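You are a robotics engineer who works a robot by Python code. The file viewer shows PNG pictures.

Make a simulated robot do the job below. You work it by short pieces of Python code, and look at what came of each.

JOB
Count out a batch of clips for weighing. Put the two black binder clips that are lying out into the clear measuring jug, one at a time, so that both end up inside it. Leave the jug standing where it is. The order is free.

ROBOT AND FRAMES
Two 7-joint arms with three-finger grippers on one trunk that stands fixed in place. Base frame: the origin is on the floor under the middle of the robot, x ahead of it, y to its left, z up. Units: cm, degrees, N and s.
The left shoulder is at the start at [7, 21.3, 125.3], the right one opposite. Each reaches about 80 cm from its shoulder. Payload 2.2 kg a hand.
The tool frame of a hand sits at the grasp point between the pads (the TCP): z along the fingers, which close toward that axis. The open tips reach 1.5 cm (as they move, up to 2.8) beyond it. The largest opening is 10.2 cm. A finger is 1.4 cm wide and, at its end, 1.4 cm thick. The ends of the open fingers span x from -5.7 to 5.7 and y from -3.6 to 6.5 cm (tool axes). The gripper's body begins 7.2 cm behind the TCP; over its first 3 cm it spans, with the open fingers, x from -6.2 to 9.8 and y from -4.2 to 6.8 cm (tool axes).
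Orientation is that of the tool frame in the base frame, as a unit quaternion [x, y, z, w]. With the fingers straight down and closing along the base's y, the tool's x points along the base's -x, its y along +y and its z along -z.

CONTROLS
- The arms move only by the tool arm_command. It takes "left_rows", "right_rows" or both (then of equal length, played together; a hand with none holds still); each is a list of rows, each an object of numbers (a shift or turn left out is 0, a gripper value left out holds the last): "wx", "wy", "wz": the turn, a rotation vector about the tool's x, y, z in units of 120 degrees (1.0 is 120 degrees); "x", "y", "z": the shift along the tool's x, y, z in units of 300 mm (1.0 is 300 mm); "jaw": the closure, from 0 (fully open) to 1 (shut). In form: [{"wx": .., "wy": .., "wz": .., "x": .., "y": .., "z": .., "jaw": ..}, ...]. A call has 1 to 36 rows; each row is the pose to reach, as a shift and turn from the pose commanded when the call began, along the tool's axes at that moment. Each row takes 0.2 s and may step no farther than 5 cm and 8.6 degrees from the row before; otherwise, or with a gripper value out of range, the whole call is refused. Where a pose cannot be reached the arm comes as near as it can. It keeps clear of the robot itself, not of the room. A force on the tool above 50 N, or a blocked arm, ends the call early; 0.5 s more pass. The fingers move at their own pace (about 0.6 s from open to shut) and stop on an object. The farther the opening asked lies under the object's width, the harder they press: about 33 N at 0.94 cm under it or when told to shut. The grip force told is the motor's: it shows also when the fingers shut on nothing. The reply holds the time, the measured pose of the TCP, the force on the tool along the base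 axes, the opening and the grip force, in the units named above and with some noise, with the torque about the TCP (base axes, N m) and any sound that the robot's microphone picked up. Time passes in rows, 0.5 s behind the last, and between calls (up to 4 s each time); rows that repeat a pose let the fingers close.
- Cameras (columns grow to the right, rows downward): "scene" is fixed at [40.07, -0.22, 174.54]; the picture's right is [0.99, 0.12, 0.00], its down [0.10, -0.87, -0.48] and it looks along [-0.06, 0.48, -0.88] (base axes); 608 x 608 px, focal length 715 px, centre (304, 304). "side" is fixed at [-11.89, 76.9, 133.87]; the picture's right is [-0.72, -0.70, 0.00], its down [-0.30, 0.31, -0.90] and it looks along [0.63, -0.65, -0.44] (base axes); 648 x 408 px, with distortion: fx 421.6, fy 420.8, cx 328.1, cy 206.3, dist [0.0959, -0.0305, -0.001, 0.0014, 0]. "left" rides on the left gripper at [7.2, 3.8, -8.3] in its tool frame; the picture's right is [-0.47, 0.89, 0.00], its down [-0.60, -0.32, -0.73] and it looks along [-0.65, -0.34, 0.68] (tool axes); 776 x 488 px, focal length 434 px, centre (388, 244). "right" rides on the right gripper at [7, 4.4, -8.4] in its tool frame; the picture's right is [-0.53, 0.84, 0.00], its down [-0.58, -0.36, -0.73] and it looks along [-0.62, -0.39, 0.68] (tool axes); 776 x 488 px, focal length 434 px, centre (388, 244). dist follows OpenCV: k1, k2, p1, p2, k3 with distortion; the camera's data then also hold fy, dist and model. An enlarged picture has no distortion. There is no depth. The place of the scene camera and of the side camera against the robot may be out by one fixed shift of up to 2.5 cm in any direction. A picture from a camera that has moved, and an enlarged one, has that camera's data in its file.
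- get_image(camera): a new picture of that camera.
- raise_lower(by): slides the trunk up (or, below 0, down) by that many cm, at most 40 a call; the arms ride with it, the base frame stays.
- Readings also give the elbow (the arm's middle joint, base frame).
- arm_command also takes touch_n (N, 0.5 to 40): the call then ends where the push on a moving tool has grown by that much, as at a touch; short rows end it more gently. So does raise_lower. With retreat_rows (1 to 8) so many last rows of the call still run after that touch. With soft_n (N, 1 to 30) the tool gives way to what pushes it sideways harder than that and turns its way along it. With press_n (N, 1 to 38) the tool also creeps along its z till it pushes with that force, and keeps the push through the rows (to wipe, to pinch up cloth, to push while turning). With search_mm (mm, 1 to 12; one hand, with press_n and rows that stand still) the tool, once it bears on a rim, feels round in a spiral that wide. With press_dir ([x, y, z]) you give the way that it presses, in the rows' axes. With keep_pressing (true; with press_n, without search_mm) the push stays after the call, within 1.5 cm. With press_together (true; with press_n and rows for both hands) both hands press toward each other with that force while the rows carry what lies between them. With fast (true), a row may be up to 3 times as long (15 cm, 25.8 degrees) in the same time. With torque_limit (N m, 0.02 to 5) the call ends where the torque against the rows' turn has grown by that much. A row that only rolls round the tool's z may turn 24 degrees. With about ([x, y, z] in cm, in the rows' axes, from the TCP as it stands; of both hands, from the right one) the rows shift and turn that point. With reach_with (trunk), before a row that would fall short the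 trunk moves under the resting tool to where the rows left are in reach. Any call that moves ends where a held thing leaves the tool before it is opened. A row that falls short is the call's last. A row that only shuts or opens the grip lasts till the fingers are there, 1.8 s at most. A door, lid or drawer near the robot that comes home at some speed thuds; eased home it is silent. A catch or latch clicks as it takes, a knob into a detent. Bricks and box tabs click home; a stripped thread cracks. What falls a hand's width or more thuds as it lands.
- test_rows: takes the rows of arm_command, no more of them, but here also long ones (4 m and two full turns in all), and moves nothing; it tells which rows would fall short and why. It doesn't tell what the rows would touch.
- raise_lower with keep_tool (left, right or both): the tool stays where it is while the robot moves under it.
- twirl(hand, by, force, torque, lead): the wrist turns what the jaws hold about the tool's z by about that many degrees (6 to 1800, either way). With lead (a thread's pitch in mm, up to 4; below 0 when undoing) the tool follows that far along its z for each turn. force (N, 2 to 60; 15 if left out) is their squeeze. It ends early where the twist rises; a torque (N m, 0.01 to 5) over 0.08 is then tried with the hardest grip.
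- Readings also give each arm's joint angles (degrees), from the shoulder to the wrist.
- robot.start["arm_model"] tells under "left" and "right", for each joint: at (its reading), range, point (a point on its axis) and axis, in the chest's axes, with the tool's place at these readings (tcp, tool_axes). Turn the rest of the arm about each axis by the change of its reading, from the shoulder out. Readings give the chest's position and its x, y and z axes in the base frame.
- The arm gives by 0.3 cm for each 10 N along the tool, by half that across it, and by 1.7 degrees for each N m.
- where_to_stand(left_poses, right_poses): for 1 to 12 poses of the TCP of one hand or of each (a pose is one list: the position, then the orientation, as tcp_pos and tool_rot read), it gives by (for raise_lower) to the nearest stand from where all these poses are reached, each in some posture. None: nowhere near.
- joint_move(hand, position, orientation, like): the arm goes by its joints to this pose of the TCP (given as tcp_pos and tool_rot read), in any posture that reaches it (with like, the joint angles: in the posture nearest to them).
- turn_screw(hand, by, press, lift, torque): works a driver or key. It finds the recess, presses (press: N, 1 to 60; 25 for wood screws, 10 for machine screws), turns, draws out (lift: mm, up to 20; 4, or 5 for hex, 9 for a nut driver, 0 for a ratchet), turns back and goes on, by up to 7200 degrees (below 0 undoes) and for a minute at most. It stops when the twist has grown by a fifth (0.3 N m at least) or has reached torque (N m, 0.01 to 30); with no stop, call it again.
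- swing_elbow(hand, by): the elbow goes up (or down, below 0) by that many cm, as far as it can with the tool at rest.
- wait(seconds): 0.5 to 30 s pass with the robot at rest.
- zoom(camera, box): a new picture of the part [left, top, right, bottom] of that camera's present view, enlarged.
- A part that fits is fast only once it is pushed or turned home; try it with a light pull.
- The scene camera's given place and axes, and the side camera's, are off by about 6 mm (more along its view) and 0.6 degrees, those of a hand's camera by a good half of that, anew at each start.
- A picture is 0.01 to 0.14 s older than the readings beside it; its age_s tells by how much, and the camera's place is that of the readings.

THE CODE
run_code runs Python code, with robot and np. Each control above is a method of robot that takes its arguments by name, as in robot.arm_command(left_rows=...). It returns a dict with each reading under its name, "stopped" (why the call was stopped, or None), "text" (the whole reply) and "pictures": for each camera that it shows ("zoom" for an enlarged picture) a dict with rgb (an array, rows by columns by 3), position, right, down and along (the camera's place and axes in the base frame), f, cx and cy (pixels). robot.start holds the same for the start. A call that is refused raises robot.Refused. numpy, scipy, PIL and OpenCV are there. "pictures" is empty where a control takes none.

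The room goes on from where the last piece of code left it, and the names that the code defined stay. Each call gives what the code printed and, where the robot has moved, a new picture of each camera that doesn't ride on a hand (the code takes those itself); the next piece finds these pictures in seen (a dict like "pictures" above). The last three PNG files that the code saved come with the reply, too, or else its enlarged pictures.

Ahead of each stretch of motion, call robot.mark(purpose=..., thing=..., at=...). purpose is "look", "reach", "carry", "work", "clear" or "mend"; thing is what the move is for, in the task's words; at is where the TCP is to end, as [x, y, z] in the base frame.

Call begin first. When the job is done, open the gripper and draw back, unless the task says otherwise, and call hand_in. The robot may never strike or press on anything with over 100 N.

Request:
begin()

```text
The code runs in /workdir/runs/start0.
t: 0.0
left_tcp_pos: [32.89, 42.15, 121.05]
left_tool_rot: [0.0, 1.0, 0.0, 0.001]
left_force: [-0.5, -0.4, -0.3]
left_moment: [0.0, -0.01, -0.02]
left_opening: 10.0
left_grasp_force: 0.0
left_joint angles: [17.1, 114.4, -1.1, 111.6, 118.1, -96.4, 19.3]
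left_elbow: [5.93, 48.84, 137.98]
right_tcp_pos: [46.15, 2.78, 124.07]
right_tool_rot: [0.0, 1.0, 0.0, -0.001]
right_force: [0.3, 0.1, 0.4]
right_moment: [0.02, 0.0, 0.03]
right_opening: 9.97
right_grasp_force: 0.0
right_joint angles: [111.0, 5.5, -80.3, 72.6, -72.8, 106.7, -108.5]
right_elbow: [35.02, -21.34, 136.62]
trunk travel left (down, up): [-79.0, 15.0]
chest position: [-0.04, 0.02, 125.36]
chest axes: [[1.0, 0.0, 0.0], [0.0, 1.0, 0.0], [0.0, 0.0, 1.0]]
at 0 s; pictures: scene, side
```

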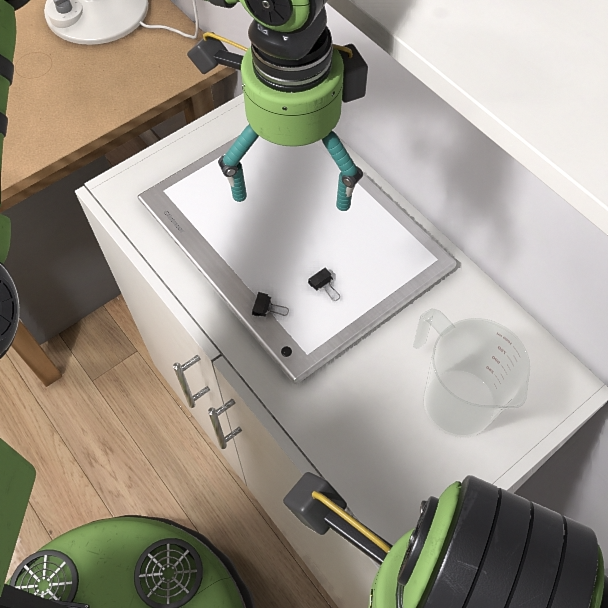

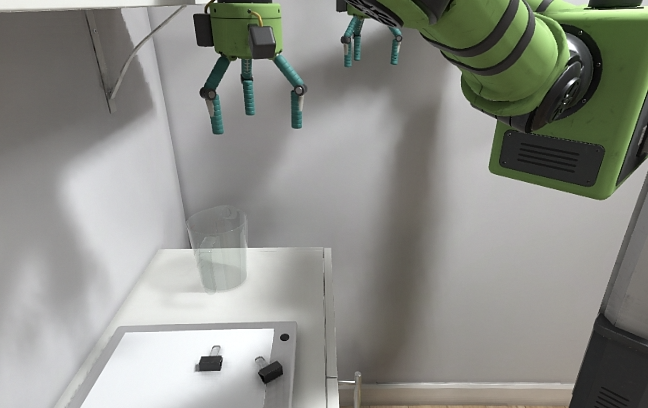

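```python
from PIL import Image
print(robot.start.keys())
print(robot.start['arm_model'])
for k,p in robot.start['pictures'].items():
    print(k,{a:b for a,b in p.items() if a!='rgb'})
def save(p,name):
    Image.fromarray(np.asarray(p['rgb']).astype(np.uint8)).save(name)
L0=robot.get_image(camera='left')['pictures']['left']
R0=robot.get_image(camera='right')['pictures']['right']
print({a:b for a,b in L0.items() if a!='rgb'})
print({a:b for a,b in R0.items() if a!='rgb'})
Z1=robot.zoom(camera='scene',box=[240,245,360,365])['pictures']['zoom']
print({a:b for a,b in Z1.items() if a!='rgb'})
save(L0,'L0.png');save(R0,'R0.png');save(Z1,'Z1.png')
```

```text
dict_keys(['stopped', 'text', 't', 'left_tcp_pos', 'left_tool_rot', 'left_force', 'left_moment', 'left_opening', 'left_grasp_force', 'left_joint angles', 'left_elbow', 'right_tcp_pos', 'right_tool_rot', 'right_force', 'right_moment', 'right_opening', 'right_grasp_force', 'right_joint angles', 'right_elbow', 'trunk travel left (down, up)', 'chest position', 'chest axes', 'pictures', 'arm_model'])
{'left': {'at': [17.07, 114.41, -1.06, 111.63, 118.13, -96.37, 19.27], 'range': [[-66.0, 170.0], [-23.0, 147.0], [-147.0, 147.0], [2.0, 144.0], [-164.0, 164.0], [-115.0, 115.0], [-172.0, 172.0]], 'point': [[7.0, 14.62, 0.0], [7.0, 21.33, 0.0], [5.9, 29.57, 3.57], [6.1, 48.81, 12.71], [15.15, 48.33, 15.06], [32.91, 42.11, 17.18], [32.91, 42.11, 11.68]], 'axis': [[0.0, -1.0, 0.0], [0.956, 0.0, 0.2935], [0.1213, -0.9106, -0.395], [0.2495, 0.4131, -0.8758], [-0.9378, 0.3285, -0.1123], [-0.3305, -0.9438, -0.001], [-0.0015, -0.0005, 1.0]], 'slides': [False, False, False, False, False, False, False], 'tcp': [32.94, 42.12, -4.17], 'tool_axes': [[-1.0, 0.0004, -0.0015], [0.0004, 1.0, 0.0005], [0.0015, 0.0005, -1.0]]}, 'right': {'at': [110.95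, 5.46, -80.32, 72.61, -72.81, 106.74, -108.49], 'range': [[-66.0, 170.0], [-23.0, 147.0], [-147.0, 147.0], [2.0, 144.0], [-164.0, 164.0], [-115.0, 115.0], [-172.0, 172.0]], 'point': [[7.0, -14.62, 0.0], [7.0, -21.33, 0.0], [15.41, -22.19, 3.22], [35.12, -21.38, 11.28], [40.35, -14.39, 14.66], [46.11, 2.79, 20.12], [46.11, 2.8, 14.62]], 'axis': [[0.0, -1.0, 0.0], [0.3576, 0.0, -0.9339], [0.9296, -0.0952, 0.356], [-0.3674, -0.1674, 0.9149], [0.3041, 0.908, 0.2883], [-0.9482, 0.3176, 0.0003], [-0.0002, 0.0003, -1.0]], 'slides': [False, False, False, False, False, False, False], 'tcp': [46.11, 2.8, -1.23], 'tool_axes': [[-1.0, 0.0005, 0.0002], [0.0005, 1.0, 0.0003], [-0.0002, 0.0003, -1.0]]}}
scene {'position': array([ 40.07,  -0.22, 174.54]), 'right': array([0.9929, 0.1188, 0.    ]), 'down': array([ 0.1041, -0.87  , -0.4819]), 'along': array([-0.0573,  0.4785, -0.8762]), 'f': 714.9, 'cx': 304.0, 'cy': 304.0, 'age_s': 0.103}
right {'position': array([ 39.  ,   7.3 , 132.32]), 'right': array([ 5.349e-01,  8.449e-01, -2.000e-04]), 'down': array([ 0.5761, -0.3646,  0.7315]), 'along': array([ 0.618 , -0.3914, -0.6817]), 'f': 434.1, 'cx': 388.0, 'cy': 244.0, 'age_s': 0.031}
left {'position': array([ 25.74,  45.7 , 129.69]), 'right': array([0.4652, 0.8852, 0.0017]), 'down': array([ 0.6028, -0.3182,  0.7316]), 'along': array([ 0.6482, -0.3394, -0.6817]), 'f': 434.1, 'cx': 388.0, 'cy': 244.0, 'age_s': 0.031}
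side {'position': array([-11.89,  76.9 , 133.87]), 'right': array([-0.7188, -0.6952,  0.    ]), 'down': array([-0.3032,  0.3135, -0.8999]), 'along': array([ 0.6256, -0.6468, -0.4361]), 'f': 421.6, 'cx': 328.1, 'cy': 206.3, 'fy': 420.8, 'dist': array([ 0.0959, -0.0305, -0.001 ,  0.0014,  0.    ]), 'model': 'radial', 'age_s': 0.077}
{'position': array([ 25.74,  45.7 , 129.69]), 'right': array([0.4652, 0.8852, 0.0017]), 'down': array([ 0.6028, -0.3182,  0.7316]), 'along': array([ 0.6482, -0.3394, -0.6817]), 'f': 434.1, 'cx': 388.0, 'cy': 244.0, 'age_s': 0.031}
{'position': array([ 39.  ,   7.3 , 132.32]), 'right': array([ 5.349e-01,  8.449e-01, -2.000e-04]), 'down': array([ 0.5761, -0.3646,  0.7315]), 'along': array([ 0.618 , -0.3914, -0.6817]), 'f': 434.1, 'cx': 388.0, 'cy': 244.0, 'age_s': 0.031}
{'position': array([ 40.07,  -0.22, 174.54]), 'right': array([0.9929, 0.1188, 0.    ]), 'down': array([ 0.1041, -0.87  , -0.4819]), 'along': array([-0.0573,  0.4785, -0.8762]), 'f': 3622.0, 'cx': 324.3, 'cy': 298.9, 'age_s': 0.103}
at 0 s; pictures: L0.png, R0.png, Z1.png
```

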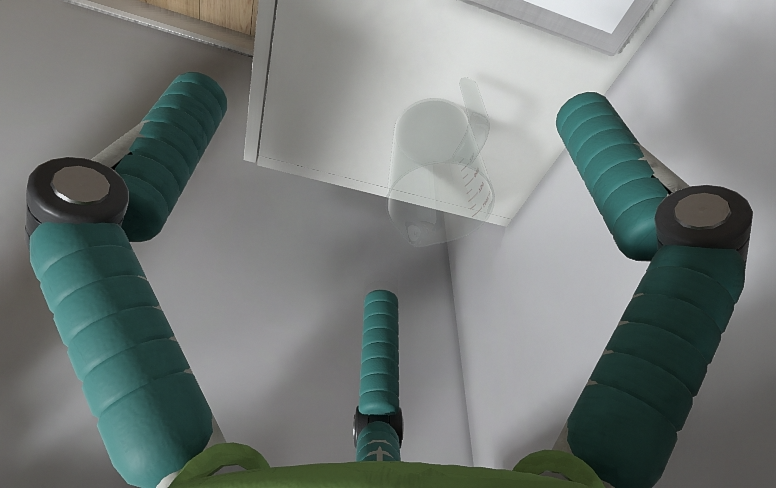

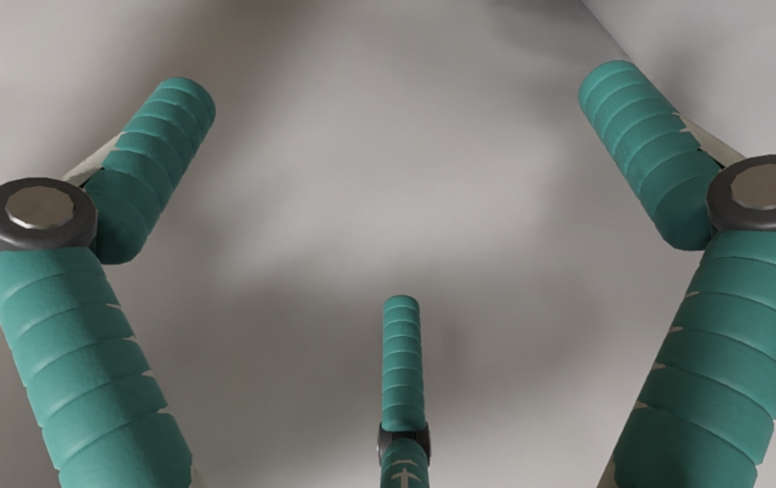

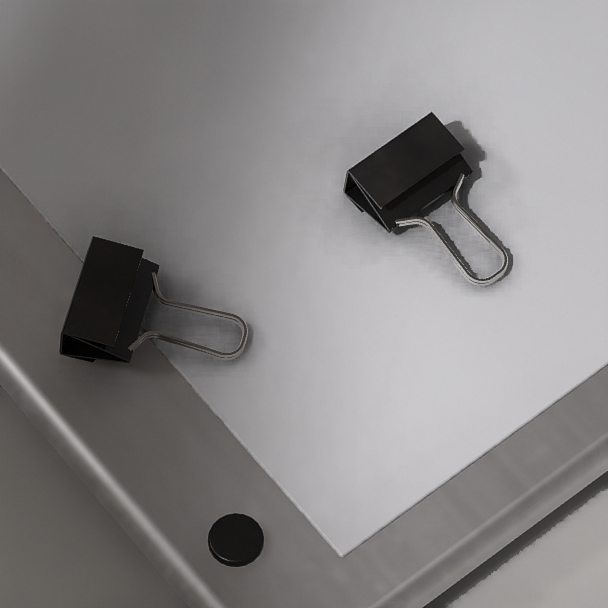

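```python
Z2=robot.zoom(camera='side',box=[180,315,310,397])['pictures']['zoom']
Z3=robot.zoom(camera='scene',box=[395,295,545,445])['pictures']['zoom']
Z4=robot.zoom(camera='side',box=[140,195,310,302])['pictures']['zoom']
for z in (Z2,Z3,Z4): print({a:b for a,b in z.items() if a!='rgb'}, z['rgb'].shape)
save(Z2,'Z2.png');save(Z3,'Z3.png');save(Z4,'Z4.png')
```

```text
{'position': array([-11.89,  76.9 , 133.87]), 'right': array([-0.7188, -0.6952,  0.    ]), 'down': array([-0.3032,  0.3135, -0.8999]), 'along': array([ 0.6256, -0.6468, -0.4361]), 'f': 2132.8, 'cx': 738.4, 'cy': -541.8, 'age_s': 0.077} (411, 648, 3)
{'position': array([ 40.07,  -0.22, 174.54]), 'right': array([0.9929, 0.1188, 0.    ]), 'down': array([ 0.1041, -0.87  , -0.4819]), 'along': array([-0.0573,  0.4785, -0.8762]), 'f': 2897.6, 'cx': -368.9, 'cy': 36.5, 'age_s': 0.103} (608, 608, 3)
{'position': array([-11.89,  76.9 , 133.87]), 'right': array([-0.7188, -0.6952,  0.    ]), 'down': array([-0.3032,  0.3135, -0.8999]), 'along': array([ 0.6256, -0.6468, -0.4361]), 'f': 1621.2, 'cx': 714.6, 'cy': 43.3, 'age_s': 0.077} (411, 648, 3)
at 0 s; pictures: Z2.png, Z3.png, Z4.png
```

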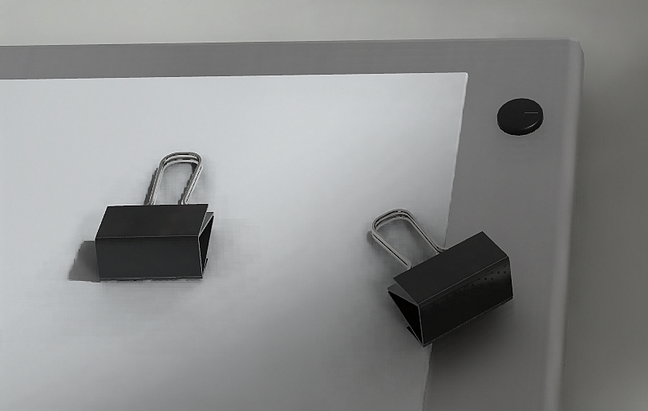

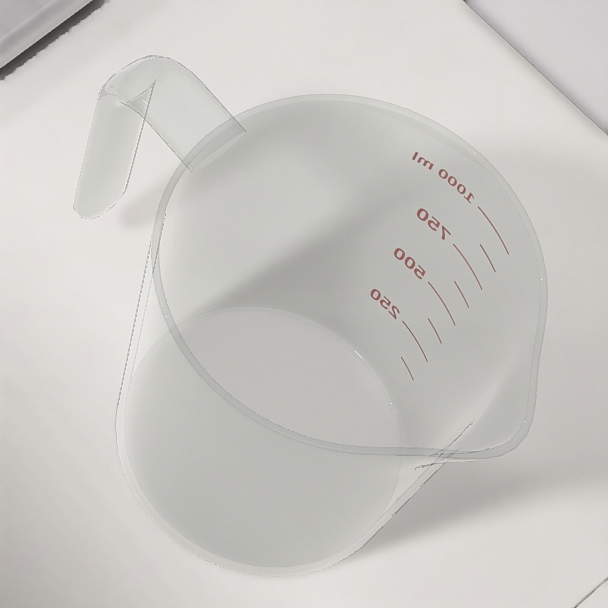

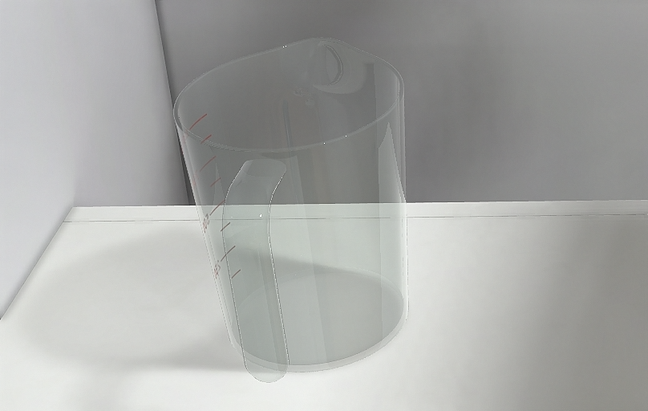

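```python
import cv2
S0=robot.start['pictures']['scene']; D0=robot.start['pictures']['side']
def ray(p,u,v):
    if 'dist' in p:
        K=np.array([[p['f'],0,p['cx']],[0,p['fy'],p['cy']],[0,0,1]])
        x,y=cv2.undistortPoints(np.array([[[u,v]]],float),K,np.array(p['dist']))[0,0]
    else:
        x=(u-p['cx'])/p['f']; y=(v-p['cy'])/p.get('fy',p['f'])
    d=np.array(p['along'])+x*np.array(p['right'])+y*np.array(p['down'])
    return np.array(p['position'],float),d/np.linalg.norm(d)
def tri(*obs):
    A=np.zeros((3,3));b=np.zeros(3);rs=[ray(*o) for o in obs]
    for o,d in rs:
        M=np.eye(3)-np.outer(d,d);A+=M;b+=M@o
    X=np.linalg.solve(A,b)
    return X.round(2),[round(float(np.linalg.norm(np.cross(X-o,d))),2) for o,d in rs]
def onz(p,u,v,z):
    o,d=ray(p,u,v);return (o+d*(z-o[2])/d[2]).round(2)
def proj(p,X):
    r=np.array(X,float)-p['position'];x=r@p['right']/(r@p['along']);y=r@p['down']/(r@p['along'])
    if 'dist' in p:
        k1,k2,p1,p2,k3=p['dist'];r2=x*x+y*y;s=1+k1*r2+k2*r2*r2
        x,y=x*s+2*p1*x*y+p2*(r2+2*x*x),y*s+p1*(r2+2*y*y)+2*p2*x*y
    return np.array([p['cx']+p['f']*x,p['cy']+p.get('fy',p['f'])*y])
print('button',tri((Z1,235,538),(Z2,520,114)))
print('white corner',tri((Z1,342,556),(Z2,467,72)))
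print('A top back L',tri((Z1,432,112),(Z2,95,238)))
print('A top back R',tri((Z1,348,171),(Z2,199,236)))
print('A top front L',tri((Z1,464,150),(Z2,107,206)))
print('A top front R',tri((Z1,380,210),(Z2,208,204)))
print('A handle',tri((Z1,492,280),(Z2,182,153)))
print('B top back1',tri((Z1,93,237),(Z2,418,304)))
print('B top back2',tri((Z1,62,333),(Z2,509,257)))
print('B top front1',tri((Z1,144,249),(Z2,393,278)))
print('B top front2',tri((Z1,113,347),(Z2,483,231)))
print('B handle',tri((Z1,246,337),(Z2,387,212)))
print('cab corner',tri((S0,607,386),(D0,160,249)), tri((S0,607,386),(L0,506,226)), tri((D0,160,249),(L0,506,226)))
print('cab corner2', tri((D0,331,248),(L0,244,160)))
print('white corner far', tri((S0,438,259),(D0,125,332)), tri((S0,438,259),(L0,611,34)),tri((D0,125,332),(L0,611,34)))
Z5=robot.zoom(camera='scene',box=[205,95,375,265])['pictures']['zoom']
Z6=robot.zoom(camera='side',box=[180,10,420,161])['pictures']['zoom']
Z7=robot.zoom(camera='left',box=[310,60,630,261])['pictures']['zoom']
save(Z5,'Z5.png');save(Z6,'Z6.png');save(Z7,'Z7.png')
```

```text
button (array([32.3 , 42.2 , 82.11]), [0.2, 0.2])
white corner (array([35.33, 42.05, 81.98]), [0.21, 0.21])
A top back L (array([36.38, 55.84, 83.64]), [0.23, 0.23])
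A top back R (array([34.15, 53.56, 83.62]), [0.23, 0.23])
A top front L (array([37.45, 54.79, 83.44]), [0.21, 0.21])
A top front R (array([35.24, 52.51, 83.41]), [0.19, 0.19])
A handle (array([38.74, 51.26, 82.3 ]), [0.11, 0.11])
B top back1 (array([27.12, 50.51, 83.65]), [0.18, 0.18])
B top back2 (array([26.68, 47.37, 83.5 ]), [0.19, 0.19])
B top front1 (array([28.6 , 50.35, 83.5 ]), [0.21, 0.21])
B top front2 (array([28.17, 47.17, 83.35]), [0.19, 0.19])
B handle (array([31.76, 48.32, 82.49]), [0.28, 0.28])
cab corner (array([77.49, 42.55, 80.73]), [0.51, 0.51]) (array([75.94, 40.79, 83.28]), [1.17, 1.17]) (array([81.98, 39.77, 77.02]), [0.69, 0.69])
cab corner2 (array([49.13, 11.64, 79.42]), [0.84, 0.84])
white corner far (array([53.23, 60.16, 82.17]), [0.29, 0.29]) (array([52.53, 58.13, 84.44]), [0.85, 0.85]) (array([54.77, 59.06, 80.11]), [0.58, 0.58])
at 0 s; pictures: Z5.png, Z6.png, Z7.png
```

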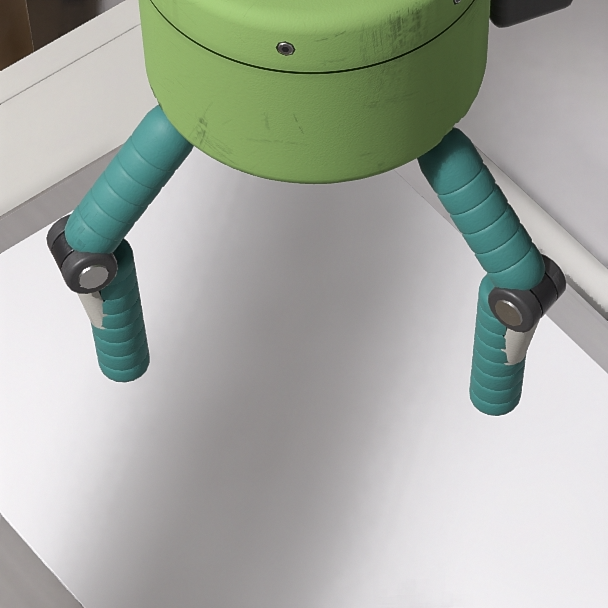

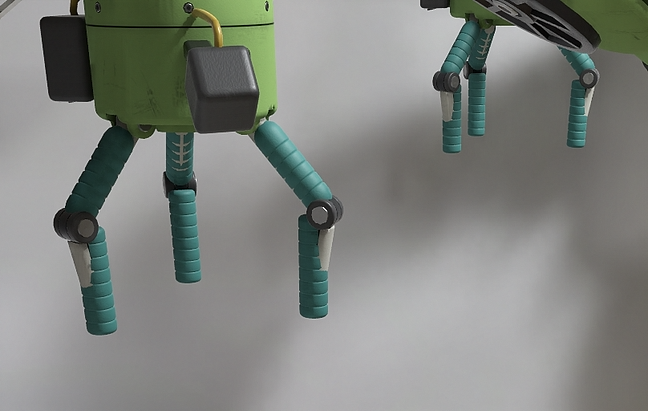

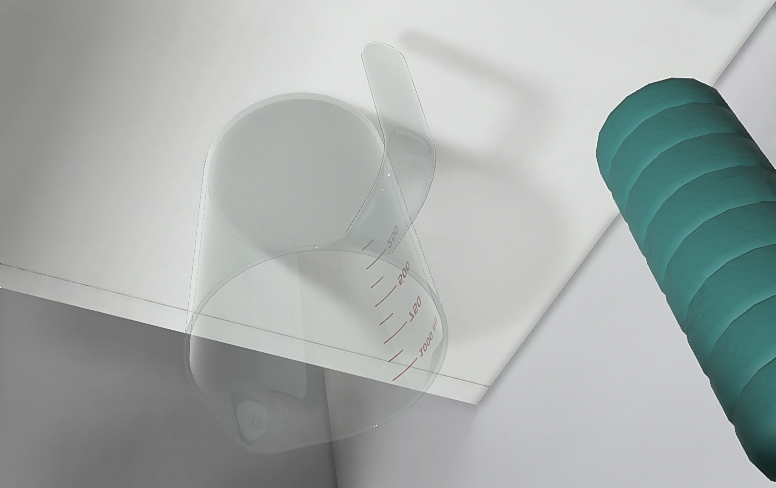

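```python
from scipy.spatial.transform import Rotation as Rot
from scipy.optimize import least_squares
P=np.array(robot.start['left_tcp_pos']);R=Rot.from_quat(robot.start['left_tool_rot'])
tips=[P+R.apply([5.75*np.cos(a),5.75*np.sin(a),1.5]) for a in np.radians([90,-30,210])]
Pr=np.array(robot.start['right_tcp_pos']);Rr=Rot.from_quat(robot.start['right_tool_rot'])
tipsr=[Pr+Rr.apply([5.75*np.cos(a),5.75*np.sin(a),1.5]) for a in np.radians([90,-30,210])]
for t in tips: print(t.round(2),proj(Z5,t).round(),proj(Z6,t).round(),proj(L0,t).round())
for t in tipsr: print(t.round(2),proj(Z6,t).round(),proj(R0,t).round())
print(tri((Z5,125,364),(Z6,315,314)),tri((Z5,495,397),(Z6,188,278)))
# jug
print('spout',tri((Z3,518,448),(Z4,325,39)))
print('handle bottom',tri((Z3,97,213),(Z4,266,381)))
for z in (94,95,96,97):
    pts=np.array([onz(Z3,u,v,z) for u,v in [(153,255),(170,185),(245,113),(320,94),(400,110),(480,157),(535,230),(180,345),(240,412),(320,448)]])
    s=least_squares(lambda q:np.hypot(pts[:,0]-q[0],pts[:,1]-q[1])-q[2],[58,35,6]);print(z,s.x.round(2),np.abs(s.fun).max().round(2))
    pts=np.array([onz(Z4,u,v,z) for u,v in [(173,110),(195,78),(240,57),(385,62),(405,92),(380,122),(324,145),(250,153),(195,138)]])
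    s=least_squares(lambda q:np.hypot(pts[:,0]-q[0],pts[:,1]-q[1])-q[2],[58,35,6]);print('  side',s.x.round(2),np.abs(s.fun).max().round(2))
for z in (80,81):
    pts=np.array([onz(Z3,u,v,z) for u,v in [(116,425),(135,495),(200,557),(275,577),(350,555),(250,306),(330,330),(392,405)]])
    s=least_squares(lambda q:np.hypot(pts[:,0]-q[0],pts[:,1]-q[1])-q[2],[58,35,6]);print(z,s.x.round(2),np.abs(s.fun).max().round(2))
```

```text
[ 32.89  47.9  119.55] [304. 172.] [139. 317.] [599.  91.]
[ 27.91  39.28 119.54] [ 76. 403.] [348. 302.] [194.  76.]
[ 37.87  39.28 119.56] [450. 440.] [220. 268.] [386. 294.]
[ 46.15   8.53 122.57] [477. 141.] [588. 102.]
[ 4.1170e+01 -9.0000e-02  1.2258e+02] [600. 136.] [185. 117.]
[ 5.1130e+01 -1.0000e-01  1.2256e+02] [500. 125.] [394. 309.]
(array([ 28.81,  40.87, 119.14]), [0.17, 0.17]) (array([ 38.83,  40.9 , 119.22]), [0.15, 0.15])
spout (array([62.06, 32.82, 94.03]), [0.38, 0.38])
handle bottom (array([51.03, 44.87, 82.46]), [0.13, 0.13])
94 [57.43 38.34  5.95] 0.08
  side [56.97 37.96  5.98] 0.12
95 [57.22 37.86  5.87] 0.07
  side [55.25 38.94  5.83] 0.12
96 [57.   37.38  5.8 ] 0.07
  side [53.52 39.91  5.68] 0.12
97 [56.78 36.9   5.72] 0.07
  side [51.79 40.89  5.53] 0.11
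80 [57.35 38.25  4.95] 0.05
81 [57.17 37.84  4.9 ] 0.05
at 0 s; pictures: none, as the robot has not moved
```

```python
off=np.array([0.93,1.6,-0.37])
for z in (133,135):
    print('shelf',z,[onz(S0,u,v,z)-off for u,v in [(390,52),(500,140),(607,228),(450,0),(607,112)]])
print('cab back',[onz(S0,u,v,80)-off for u,v in [(607,386),(480,272)]],[onz(D0,u,v,80)-off for u,v in [(160,249),(60,400)]])
# bracket on wall plane x+y=120.5 (camera frame)
for u,v in [(112,112),(90,12),(187,222),(150,20)]:
    o,d=ray(D0,u,v);t=(121-o[0]-o[1])/(d[0]+d[1]);print((o+t*d-off).round(1))
def Ryaw(a): return Rot.from_euler('z',a,degrees=True)*Rot.from_quat([0,1,0,0])
poses=[list(p)+list(Ryaw(a).as_quat()) for p,a in [((35,52.5,85),45),((26.9,47.2,85),83),((56.5,36.7,101),60),((56.5,36.7,88),60)]]
print(robot.where_to_stand(left_poses=poses)['text'])
Za=robot.zoom(camera='scene',box=[298,258,350,310])['pictures']['zoom']
Zb=robot.zoom(camera='side',box=[190,335,290,398])['pictures']['zoom']
def gam(p,name,g=0.55):
    a=np.asarray(p['rgb']).astype(float)/255;Image.fromarray((255*a**g).astype(np.uint8)).save(name)
gam(Za,'Za.png');gam(Zb,'Zb.png')
```

```text
shelf 133 [array([ 40.64,  45.2 , 133.37]), array([ 49.5 ,  36.74, 133.37]), array([ 56.89,  29.47, 133.37]), array([ 45.4 ,  52.19, 133.37]), array([ 57.81,  40.6 , 133.37])]
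shelf 135 [array([ 40.56,  42.93, 135.37]), array([ 49.01,  34.88, 135.37]), array([ 56.03,  27.96, 135.37]), array([ 45.1 ,  49.59, 135.37]), array([ 56.91,  38.55, 135.37])]
cab back [array([77.25, 41.73, 80.37]), array([59.33, 58.66, 80.37])] [array([77.05, 40.32, 80.37]), array([47.29, 69.91, 80.37])]
[ 73.2  45.2 114.6]
[ 73.9  44.6 131.5]
[93.7 24.8 75.6]
[ 93.2  25.3 129.2]
by: -10.0
at 0 s; pictures: scene, side, Za.png, Zb.png
```

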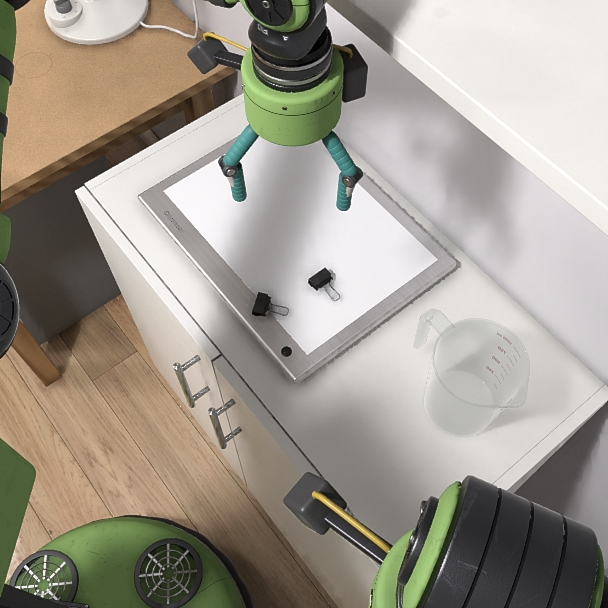

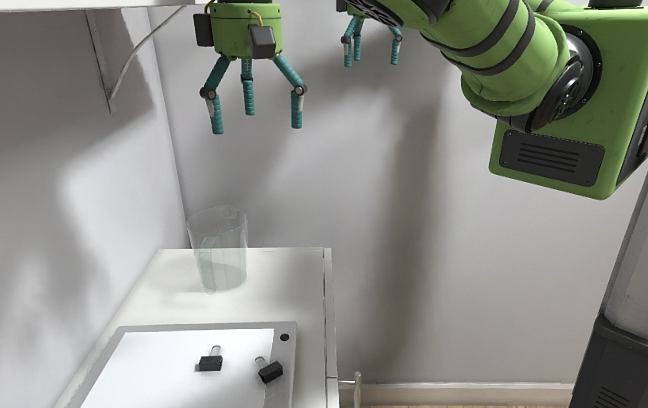

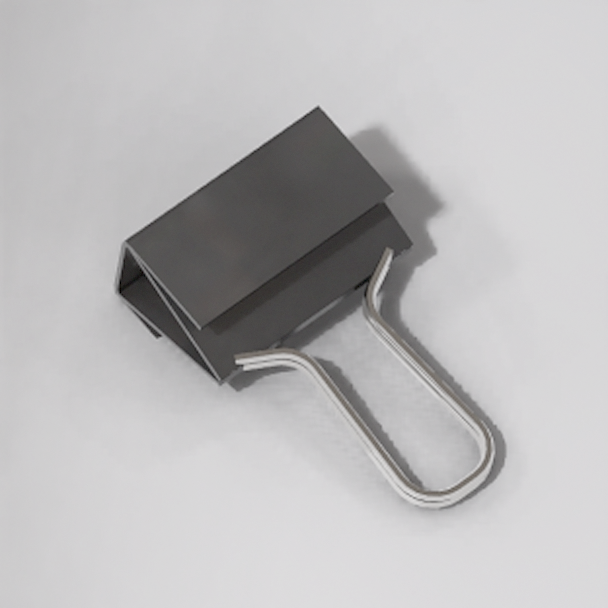

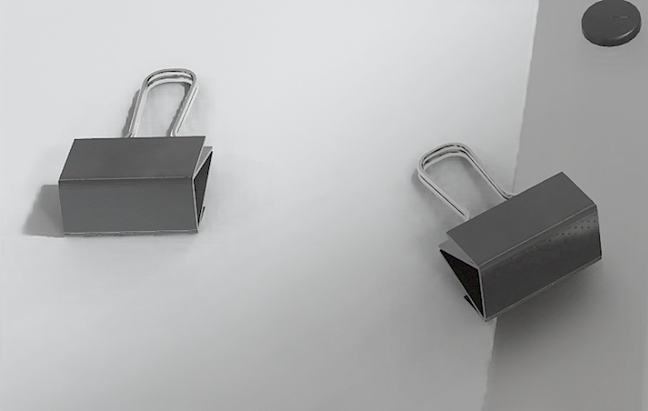

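```python
def rows_from(P0,R0_,wps):
    out=[]
    for p,r,j in wps:
        s=R0_.inv().apply(np.array(p)-P0)/30; w=np.degrees((R0_.inv()*r).as_rotvec())/120
        d=dict(x=s[0],y=s[1],z=s[2],wx=w[0],wy=w[1],wz=w[2]); d={k:float(v) for k,v in d.items()}
        if j is not None: d['jaw']=float(j)
        out.append(d)
    return out
for dz in (0,10,15,20):
    w=[((26.9,47.2,92),-37),((26.9,47.2,85),-37),((30,46,98),-37),((56.5,36.7,99.5),-50),((56.5,36.7,88),-50),((56.5,36.7,99.5),-50),((35,52.5,92),-75),((35,52.5,85),-75),((37,51,98),-75),((56.5,36.7,99.5),-75),((56.5,36.7,88),-75)]
    print(dz,robot.test_rows(left_rows=rows_from(P,R,[(np.array(p)+[0,0,dz],Ryaw(a),None) for p,a in w]))['text'])
Zs=robot.zoom(camera='side',box=[60,0,300,151])['pictures']['zoom'];save(Zs,'Zs.png')
print({a:b for a,b in Zs.items() if a!='rgb'})
```

```text
0 every row is in reach
10 every row is in reach
15 every row is in reach
20 every row is in reach
{'position': array([-11.89,  76.9 , 133.87]), 'right': array([-0.7188, -0.6952,  0.    ]), 'down': array([-0.3032,  0.3135, -0.8999]), 'along': array([ 0.6256, -0.6468, -0.4361]), 'f': 1164.3, 'cx': 721.2, 'cy': 558.3, 'age_s': 0.077}
at 0 s; pictures: scene, side, Zs.png
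```

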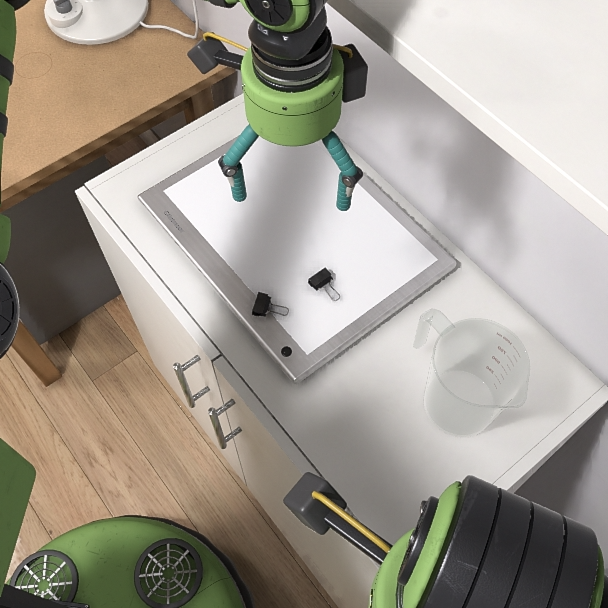

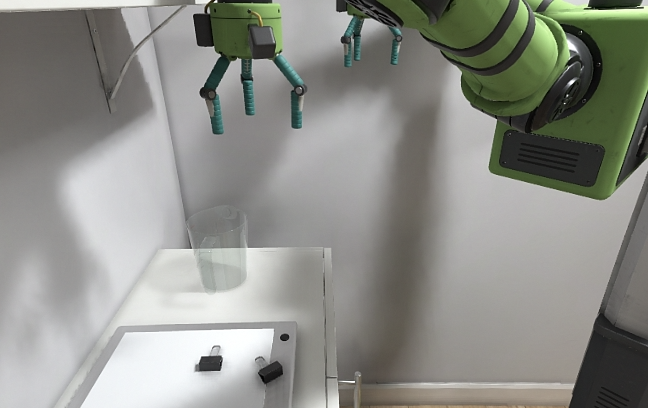

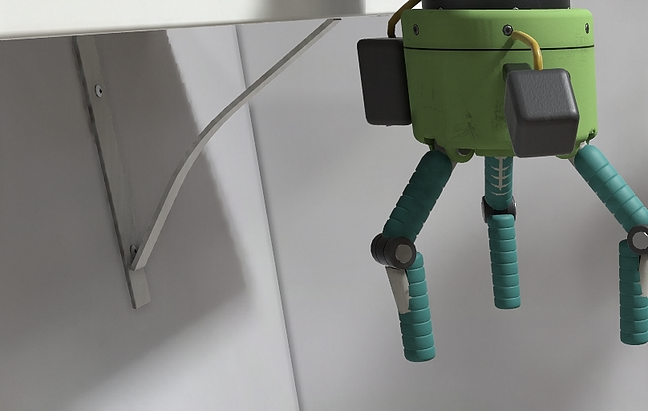

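```python
o1,a=ray(S0,390,52);_,b=ray(S0,607,228);n=np.cross(a,b)
for u,v in [(0,39),(200,26),(390,13)]:
    o,d=ray(Zs,u,v);t=((o1-o)@n)/(d@n);print((o+t*d-off).round(1))
for u,v in [(137,268),(175,190),(205,135),(270,72),(335,21)]:
    o,d=ray(Zs,u,v);t=(28-(o[0]-o[1]))/(d[0]-d[1]);print('brace',(o+t*d-off).round(1))
M=robot.start['arm_model']['left']
def fk(q):
    Rm=Rot.identity();t=np.zeros(3);pts=[]
    for i in range(7):
        p=Rm.apply(M['point'][i])+t;ax=Rm.apply(M['axis'][i]);pts.append(p)
        r=Rot.from_rotvec(ax*np.radians(q[i]-M['at'][i]));Rm=r*Rm;t=r.apply(t-p)+p
    return Rm.apply(M['tcp'])+t,Rm*Rot.from_matrix(np.array(M['tool_axes']).T),pts
def ik(q,p,r):
    q=np.array(q,float)
    for _ in range(15):
        def e(q):
            a,b,_=fk(q);return np.r_[p-a,20*(r*b.inv()).as_rotvec()]
        e0=e(q)
        if np.linalg.norm(e0)<0.02:break
        J=np.array([(e0-e(q+0.01*np.eye(7)[i]))/0.01 for i in range(7)]).T
        q+=J.T@np.linalg.solve(J@J.T+1e-4*np.eye(6),e0)
    return q
for dz in (10,18):
    q=np.array(M['at']);ch=np.array([0,0,125.3-dz]);prev=(P-[0,0,dz],0)
    for p,a in w[:8]:
        for s in np.linspace(0,1,6)[1:]:
            q=ik(q,prev[0]*(1-s)+np.array(p)*s-ch,Ryaw(prev[1]*(1-s)+a*s))
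        prev=(np.array(p),a);print(dz,p,q.round(),(fk(q)[2][3]+ch).round(1))
```

```text
[ 19.4  65.8 133.3]
[ 28.4  57.1 133.3]
[ 48.3  37.8 133.3]
brace [ 73.4  44.8 117. ]
brace [ 70.8  42.1 122.3]
brace [ 68.9  40.2 125.8]
brace [ 65.4  36.7 129.7]
brace [ 62.1  33.4 132.7]
10 (26.9, 47.2, 92) [ 42. 115. -61. 123.  97. -67. -25.] [  1.1  49.8 123.9]
10 (26.9, 47.2, 85) [ 38. 108. -69. 120.  88. -57. -21.] [  3.6  50.8 121.4]
10 (30, 46, 98) [ 45. 110. -47. 120. 102. -82. -22.] [  2.5  50.4 122.6]
10 (56.5, 36.7, 99.5) [  73.   40.  -42.   65.   60. -116.  -38.] [ 30.8  39.4 110.2]
10 (56.5, 36.7, 88) [  60.   41.  -43.   64.   58. -102.  -39.] [ 29.   39.5 105. ]
10 (56.5, 36.7, 99.5) [  73.   40.  -42.   65.   60. -116.  -39.] [ 30.8  39.4 110.2]
10 (35, 52.5, 92) [ 19. 101. -33.  99.  98. -75. -72.] [  7.9  51.2 120.1]
10 (35, 52.5, 85) [ 15.  95. -37.  97.  92. -68. -71.] [  9.   51.5 116.7]
18 (26.9, 47.2, 92) [ 48. 118. -51. 122. 106. -81. -28.] [ -0.8  49.  116.7]
18 (26.9, 47.2, 85) [ 45. 115. -61. 123.  98. -70. -25.] [  0.6  49.8 115.6]
18 (30, 46, 98) [ 46. 109. -33. 116. 108. -98. -22.] [  2.8  50.4 114.7]
18 (56.5, 36.7, 99.5) [  83.   36.  -39.   58.   55. -124.  -42.] [ 32.5  37.7 106.5]
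18 (56.5, 36.7, 88) [  67.   39.  -38.   66.   56. -113.  -39.] [30.3 39.1 99.8]
18 (56.5, 36.7, 99.5) [  83.   36.  -39.   58.   55. -124.  -42.] [ 32.5  37.7 106.5]
18 (35, 52.5, 92) [ 24. 103. -24.  98. 102. -88. -72.] [  7.1  50.9 113.7]
18 (35, 52.5, 85) [ 22. 101. -34.  99.  99. -77. -72.] [  7.6  51.2 112.1]
at 0 s; pictures: none, as the robot has not moved
```

```python
from scipy.interpolate import CubicSpline, PchipInterpolator
cmd=dict(p=P.copy(),yaw=0.0,jaw=0.0)
def ease(n):
    t=np.arange(1,n+1)/n;return 0.5-0.5*np.cos(np.pi*t)
def bez(c,s):
    c=[np.array(x,float) for x in c]
    while len(c)>1:c=[a*(1-s)+b*s for a,b in zip(c[:-1],c[1:])]
    return c[0]
def curve(c,n=100): return np.array([bez(c,s) for s in np.linspace(0,1,n)])
def plan(poly,n,yaw=None,jaw=None):
    poly=np.array(poly,float);L=np.r_[0,np.cumsum(np.linalg.norm(np.diff(poly,axis=0),axis=1))]
    yaw=cmd['yaw'] if yaw is None else yaw
    return [(np.array([np.interp(s*L[-1],L,poly[:,i]) for i in range(3)]),cmd['yaw']+(yaw-cmd['yaw'])*s,None if jaw is None else cmd['jaw']+(jaw-cmd['jaw'])*s) for s in ease(n)]
def show(r):
    print({k:r[k] for k in r if k.startswith('left') or k in('stopped','t','chest position') or 'sound' in k})
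def run(w,**kw):
    rows=rows_from(cmd['p'],Ryaw(cmd['yaw']),[(p,Ryaw(a),j) for p,a,j in w])
    r=robot.arm_command(left_rows=rows,**kw)
    cmd['yaw']=w[-1][1];cmd['p']=np.array(w[-1][0] if not r['stopped'] else r['left_tcp_pos'],float)
    js=[j for _,_,j in w if j is not None]
    if js: cmd['jaw']=js[-1]
    print('\n'.join(l for l in r['text'].split('\n') if not l.startswith(('right','chest axes','trunk'))));return r
goal=np.array([27.4,47.15,90.5])
robot.mark(purpose='reach',thing='first black binder clip',at=goal.tolist())
r=run(plan(curve([cmd['p'],[28,46.5,106],goal]),13,yaw=-37.3,jaw=0.38))
L1=robot.get_image(camera='left')['pictures']['left'];save(L1,'L1.png')
```

```text
t: 3.1
left_tcp_pos: [27.44, 47.19, 90.6]
left_tool_rot: [0.32, 0.947, 0.0, -0.001]
left_force: [-0.3, 0.5, -0.3]
left_moment: [0.0, -0.04, 0.01]
left_opening: 6.12
left_grasp_force: 0.1
left_joint angles: [28.1, 102.9, -66.3, 116.1, 83.7, -51.5, -19.1]
left_elbow: [6.16, 51.25, 129.36]
left joints allow a turn about the tool's z of: [150.0, -190.0]
chest position: [-0.04, 0.02, 125.36]
at 3 s; pictures: scene, side, L1.png
```

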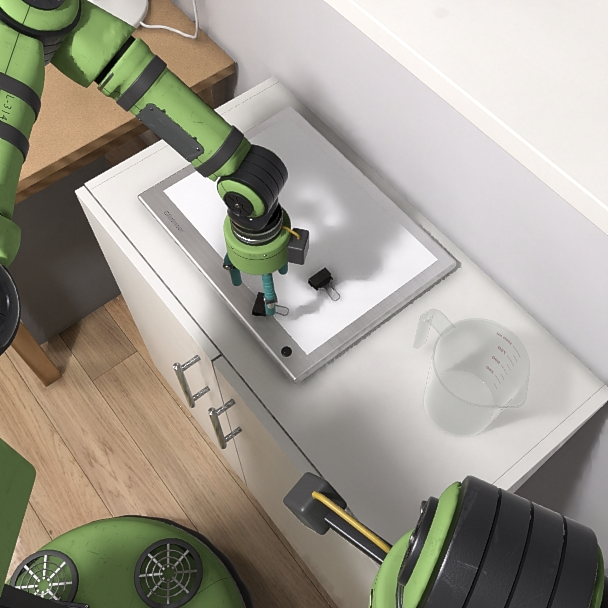

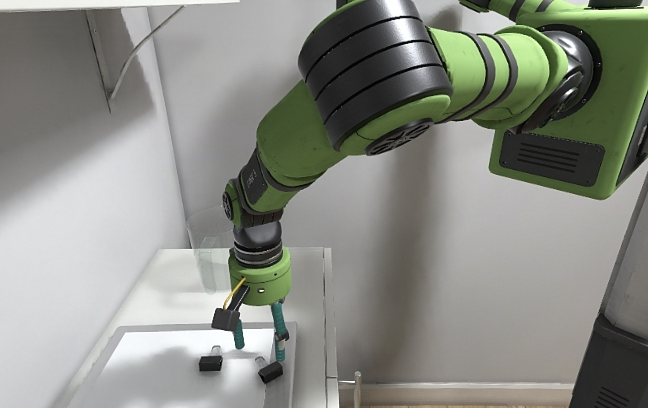

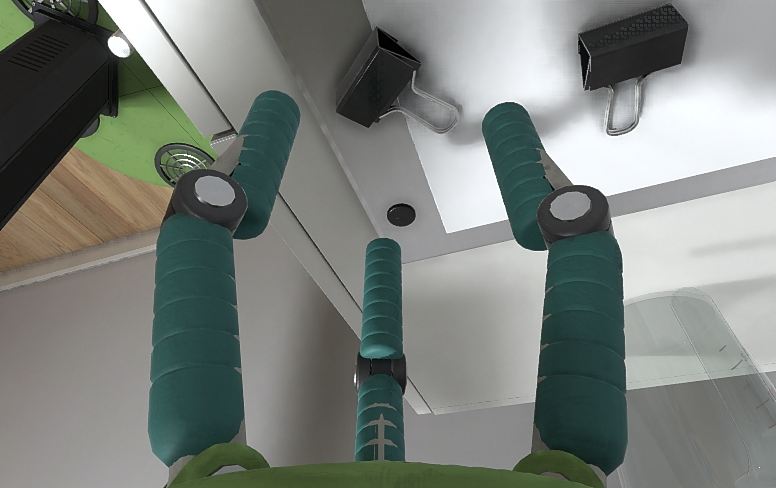

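```python
r1=r
H1=robot.zoom(camera='left',box=[300,10,506,140])['pictures']['zoom'];gam(H1,'H1.png',0.6)
H2=robot.zoom(camera='side',box=[180,305,320,393])['pictures']['zoom'];gam(H2,'H2.png',0.7)
H3=robot.zoom(camera='scene',box=[210,235,310,335])['pictures']['zoom'];gam(H3,'H3.png',0.7)
H4=robot.zoom(camera='left',box=[520,0,750,145])['pictures']['zoom']
print({a:b for a,b in H1.items() if a!='rgb'})
```

```text
{'position': array([24.08, 54.53, 99.08]), 'right': array([ 9.073e-01,  4.205e-01, -2.000e-04]), 'down': array([ 0.2868, -0.6184,  0.7317]), 'along': array([ 0.3076, -0.6638, -0.6817]), 'f': 1629.6, 'cx': 331.7, 'cy': 878.4, 'age_s': 0.04}
at 3 s; pictures: H1.png, H2.png, H3.png
```

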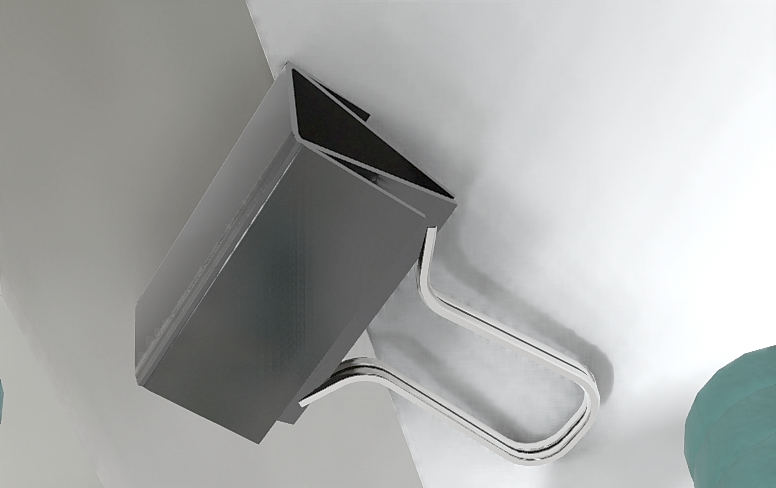

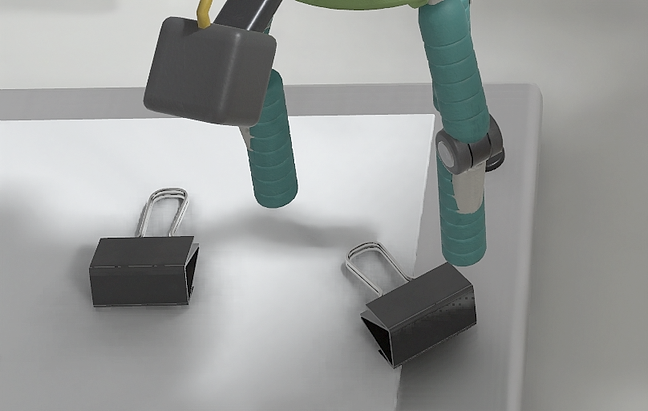

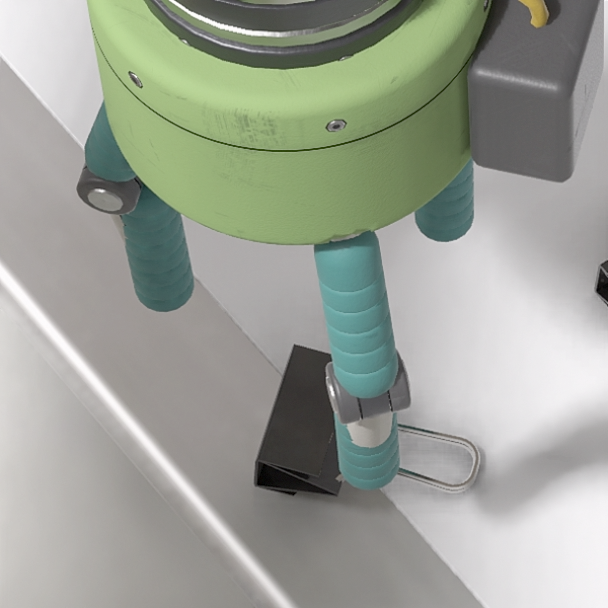

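```python
f2=tri((H3,164,287),(H2,464,253));f3=tri((H3,369,464),(H2,276,195));print(f2,f3)
zt=(f2[0][2]+f3[0][2])/2
f1=onz(H3,445,217,zt);c=(f1+f2[0]+f3[0])/3;print(f1,c,[np.linalg.norm(x-c).round(2) for x in (f1,f2[0],f3[0])])
print('off',c-np.array(r1['left_tcp_pos']))
B={'tb1':((Z1,93,237),(Z2,418,304),(H1,298,140)),'tb2':((Z1,62,333),(Z2,509,257),(H1,136,383)),'tf1':((Z1,144,249),(Z2,393,278),(H1,424,219)),'tf2':((Z1,113,347),(Z2,483,231),(H1,260,444)),'w1':((Z1,159,265),(Z2,387,291),(H1,457,202)),'w2':((Z1,129,362),None,(H1,294,424)),
'corner':((Z1,342,556),(Z2,467,72),(L1,447,233)),'button':((Z1,235,538),(Z2,520,114),(L1,401,216)),'Atb1':((Z1,432,112),(Z2,95,238),(L1,688,27)),'Atf1':((Z1,464,150),(Z2,107,206),(L1,681,63))}
def sh(p,o): q=dict(p);q['position']=np.array(p['position'])-o;return q
def res(o):
    e=[]
    for k,(a,b,h) in B.items():
        if b is None: continue
        A=np.zeros((3,3));bb=np.zeros(3)
        for oo,d in (ray(*a),ray(*b)):
            Mm=np.eye(3)-np.outer(d,d);A+=Mm;bb+=Mm@oo
        X=np.linalg.solve(A,bb)-o;oo,d=ray(*h);e+=list(np.cross(X-oo,d))
    return np.array(e)
s=least_squares(res,off);print('off by hand cam',s.x.round(2),np.abs(s.fun).max().round(2));off2=s.x
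for k,(a,b,h) in B.items(): print(k,tri((sh(a[0],off2),)+a[1:],h))
Pn=np.array(r1['left_tcp_pos']);Rn=Rot.from_quat(r1['left_tool_rot'])
im=np.ascontiguousarray(L1['rgb']).astype(np.uint8).copy()
for a in np.radians([90,-30,210]):
    for t in np.linspace(0,6.28,40):
        u=proj(L1,Pn+Rn.apply([3.8*np.cos(a)+.7*np.cos(t),3.8*np.sin(a)+.7*np.sin(t),2.45]));cv2.circle(im,tuple(int(x) for x in u.round()),1,(255,0,0),-1)
Image.fromarray(im).save('ov.png')
```

```text
(array([24.5 , 49.32, 87.9 ]), [0.18, 0.18]) (array([31.16, 48.91, 84.81]), [2.31, 2.31])
[30.67 53.03 86.36] [28.77666667 50.42       86.35666667] [np.float64(3.22), np.float64(4.68), np.float64(3.22)]
off [ 1.33666667  3.23       -4.24333333]
off by hand cam [0.59 2.17 0.29] 0.14
tb1 (array([26.6 , 48.46, 83.36]), [0.06, 0.06])
tb2 (array([26.13, 45.32, 83.21]), [0.1, 0.1])
tf1 (array([28.08, 48.26, 83.29]), [0.09, 0.09])
tf2 (array([27.64, 45.11, 83.08]), [0.08, 0.08])
w1 (array([28.5 , 48.24, 82.48]), [0.08, 0.08])
w2 (array([28.07, 45.07, 82.32]), [0.08, 0.08])
corner (array([34.75, 39.94, 81.72]), [0.17, 0.17])
button (array([31.71, 40.11, 81.83]), [0.15, 0.15])
Atb1 (array([35.89, 53.65, 83.56]), [0.1, 0.1])
Atf1 (array([36.95, 52.63, 83.3 ]), [0.09, 0.09])
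at 3 s; pictures: ov.png
```

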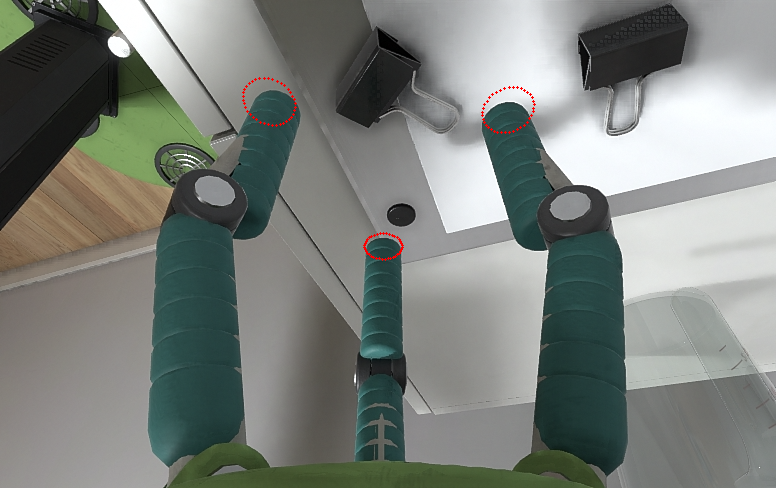

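```python
f2=tri((H3,164,287),(H2,464,253));f1=tri((H3,445,217),(H2,276,195));print(f2,f1)
zt=(f2[0][2]+f1[0][2])/2
f3=onz(H3,369,464,zt);c=(f1[0]+f2[0]+f3)/3;print(f3,c,[np.linalg.norm(x-c).round(2) for x in (f1[0],f2[0],f3)],[np.degrees(np.arctan2(*(x-c)[1::-1])).round(1) for x in (f1[0],f2[0],f3)])
print('off',c-np.array(r1['left_tcp_pos']))
print('B bottom back1',tri((sh(Z2,off2),423,346),(H1,289,62)),'bottom front1',tri((sh(Z2,off2),406,328),(H1,370,115)))
print('B bottom back2',tri((Z1,60,353),(Z2,513,298)))
```

```text
(array([24.5 , 49.32, 87.9 ]), [0.18, 0.18]) (array([30.68, 51.91, 87.91]), [0.22, 0.22])
[29.99 45.41 87.9 ] [28.39       48.88       87.90333333] [np.float64(3.8), np.float64(3.91), np.float64(3.82)] [np.float64(52.9), np.float64(173.5), np.float64(-65.2)]
off [ 0.95        1.69       -2.69666667]
B bottom back1 (array([26.4 , 48.31, 81.54]), [0.11, 0.11]) bottom front1 (array([27.42, 48.15, 81.39]), [0.09, 0.09])
B bottom back2 (array([26.49, 47.48, 82.01]), [0.2, 0.2])
at 3 s; pictures: none, as the robot has not moved
```

```python
off=np.array([0.95,1.69,-0.3])
goal=np.array([27.36,47.02,85.1])
robot.mark(purpose='reach',thing='first black binder clip',at=goal.tolist())
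r=run(plan([cmd['p'],goal],6,yaw=-38,jaw=0.48))
L2=robot.get_image(camera='left')['pictures']['left'];gam(L2,'L2.png',0.7)
H5=robot.zoom(camera='side',box=[215,330,325,400])['pictures']['zoom'];gam(H5,'H5.png',0.7)
H6=robot.zoom(camera='scene',box=[215,245,315,345])['pictures']['zoom'];gam(H6,'H6.png',0.7)
```

```text
t: 4.9
left_tcp_pos: [27.47, 47.04, 85.15]
left_tool_rot: [0.325, 0.946, 0.0, 0.0]
left_force: [-0.3, -0.4, -0.3]
left_moment: [-0.02, 0.0, 0.0]
left_opening: 5.17
left_grasp_force: 0.2
left_joint angles: [24.9, 95.5, -69.0, 110.5, 77.3, -47.2, -16.7]
left_elbow: [7.94, 51.53, 126.03]
left joints allow a turn about the tool's z of: [150.0, -190.0]
chest position: [-0.04, 0.02, 125.36]
at 5 s; pictures: scene, side, L2.png, H5.png, H6.png
```

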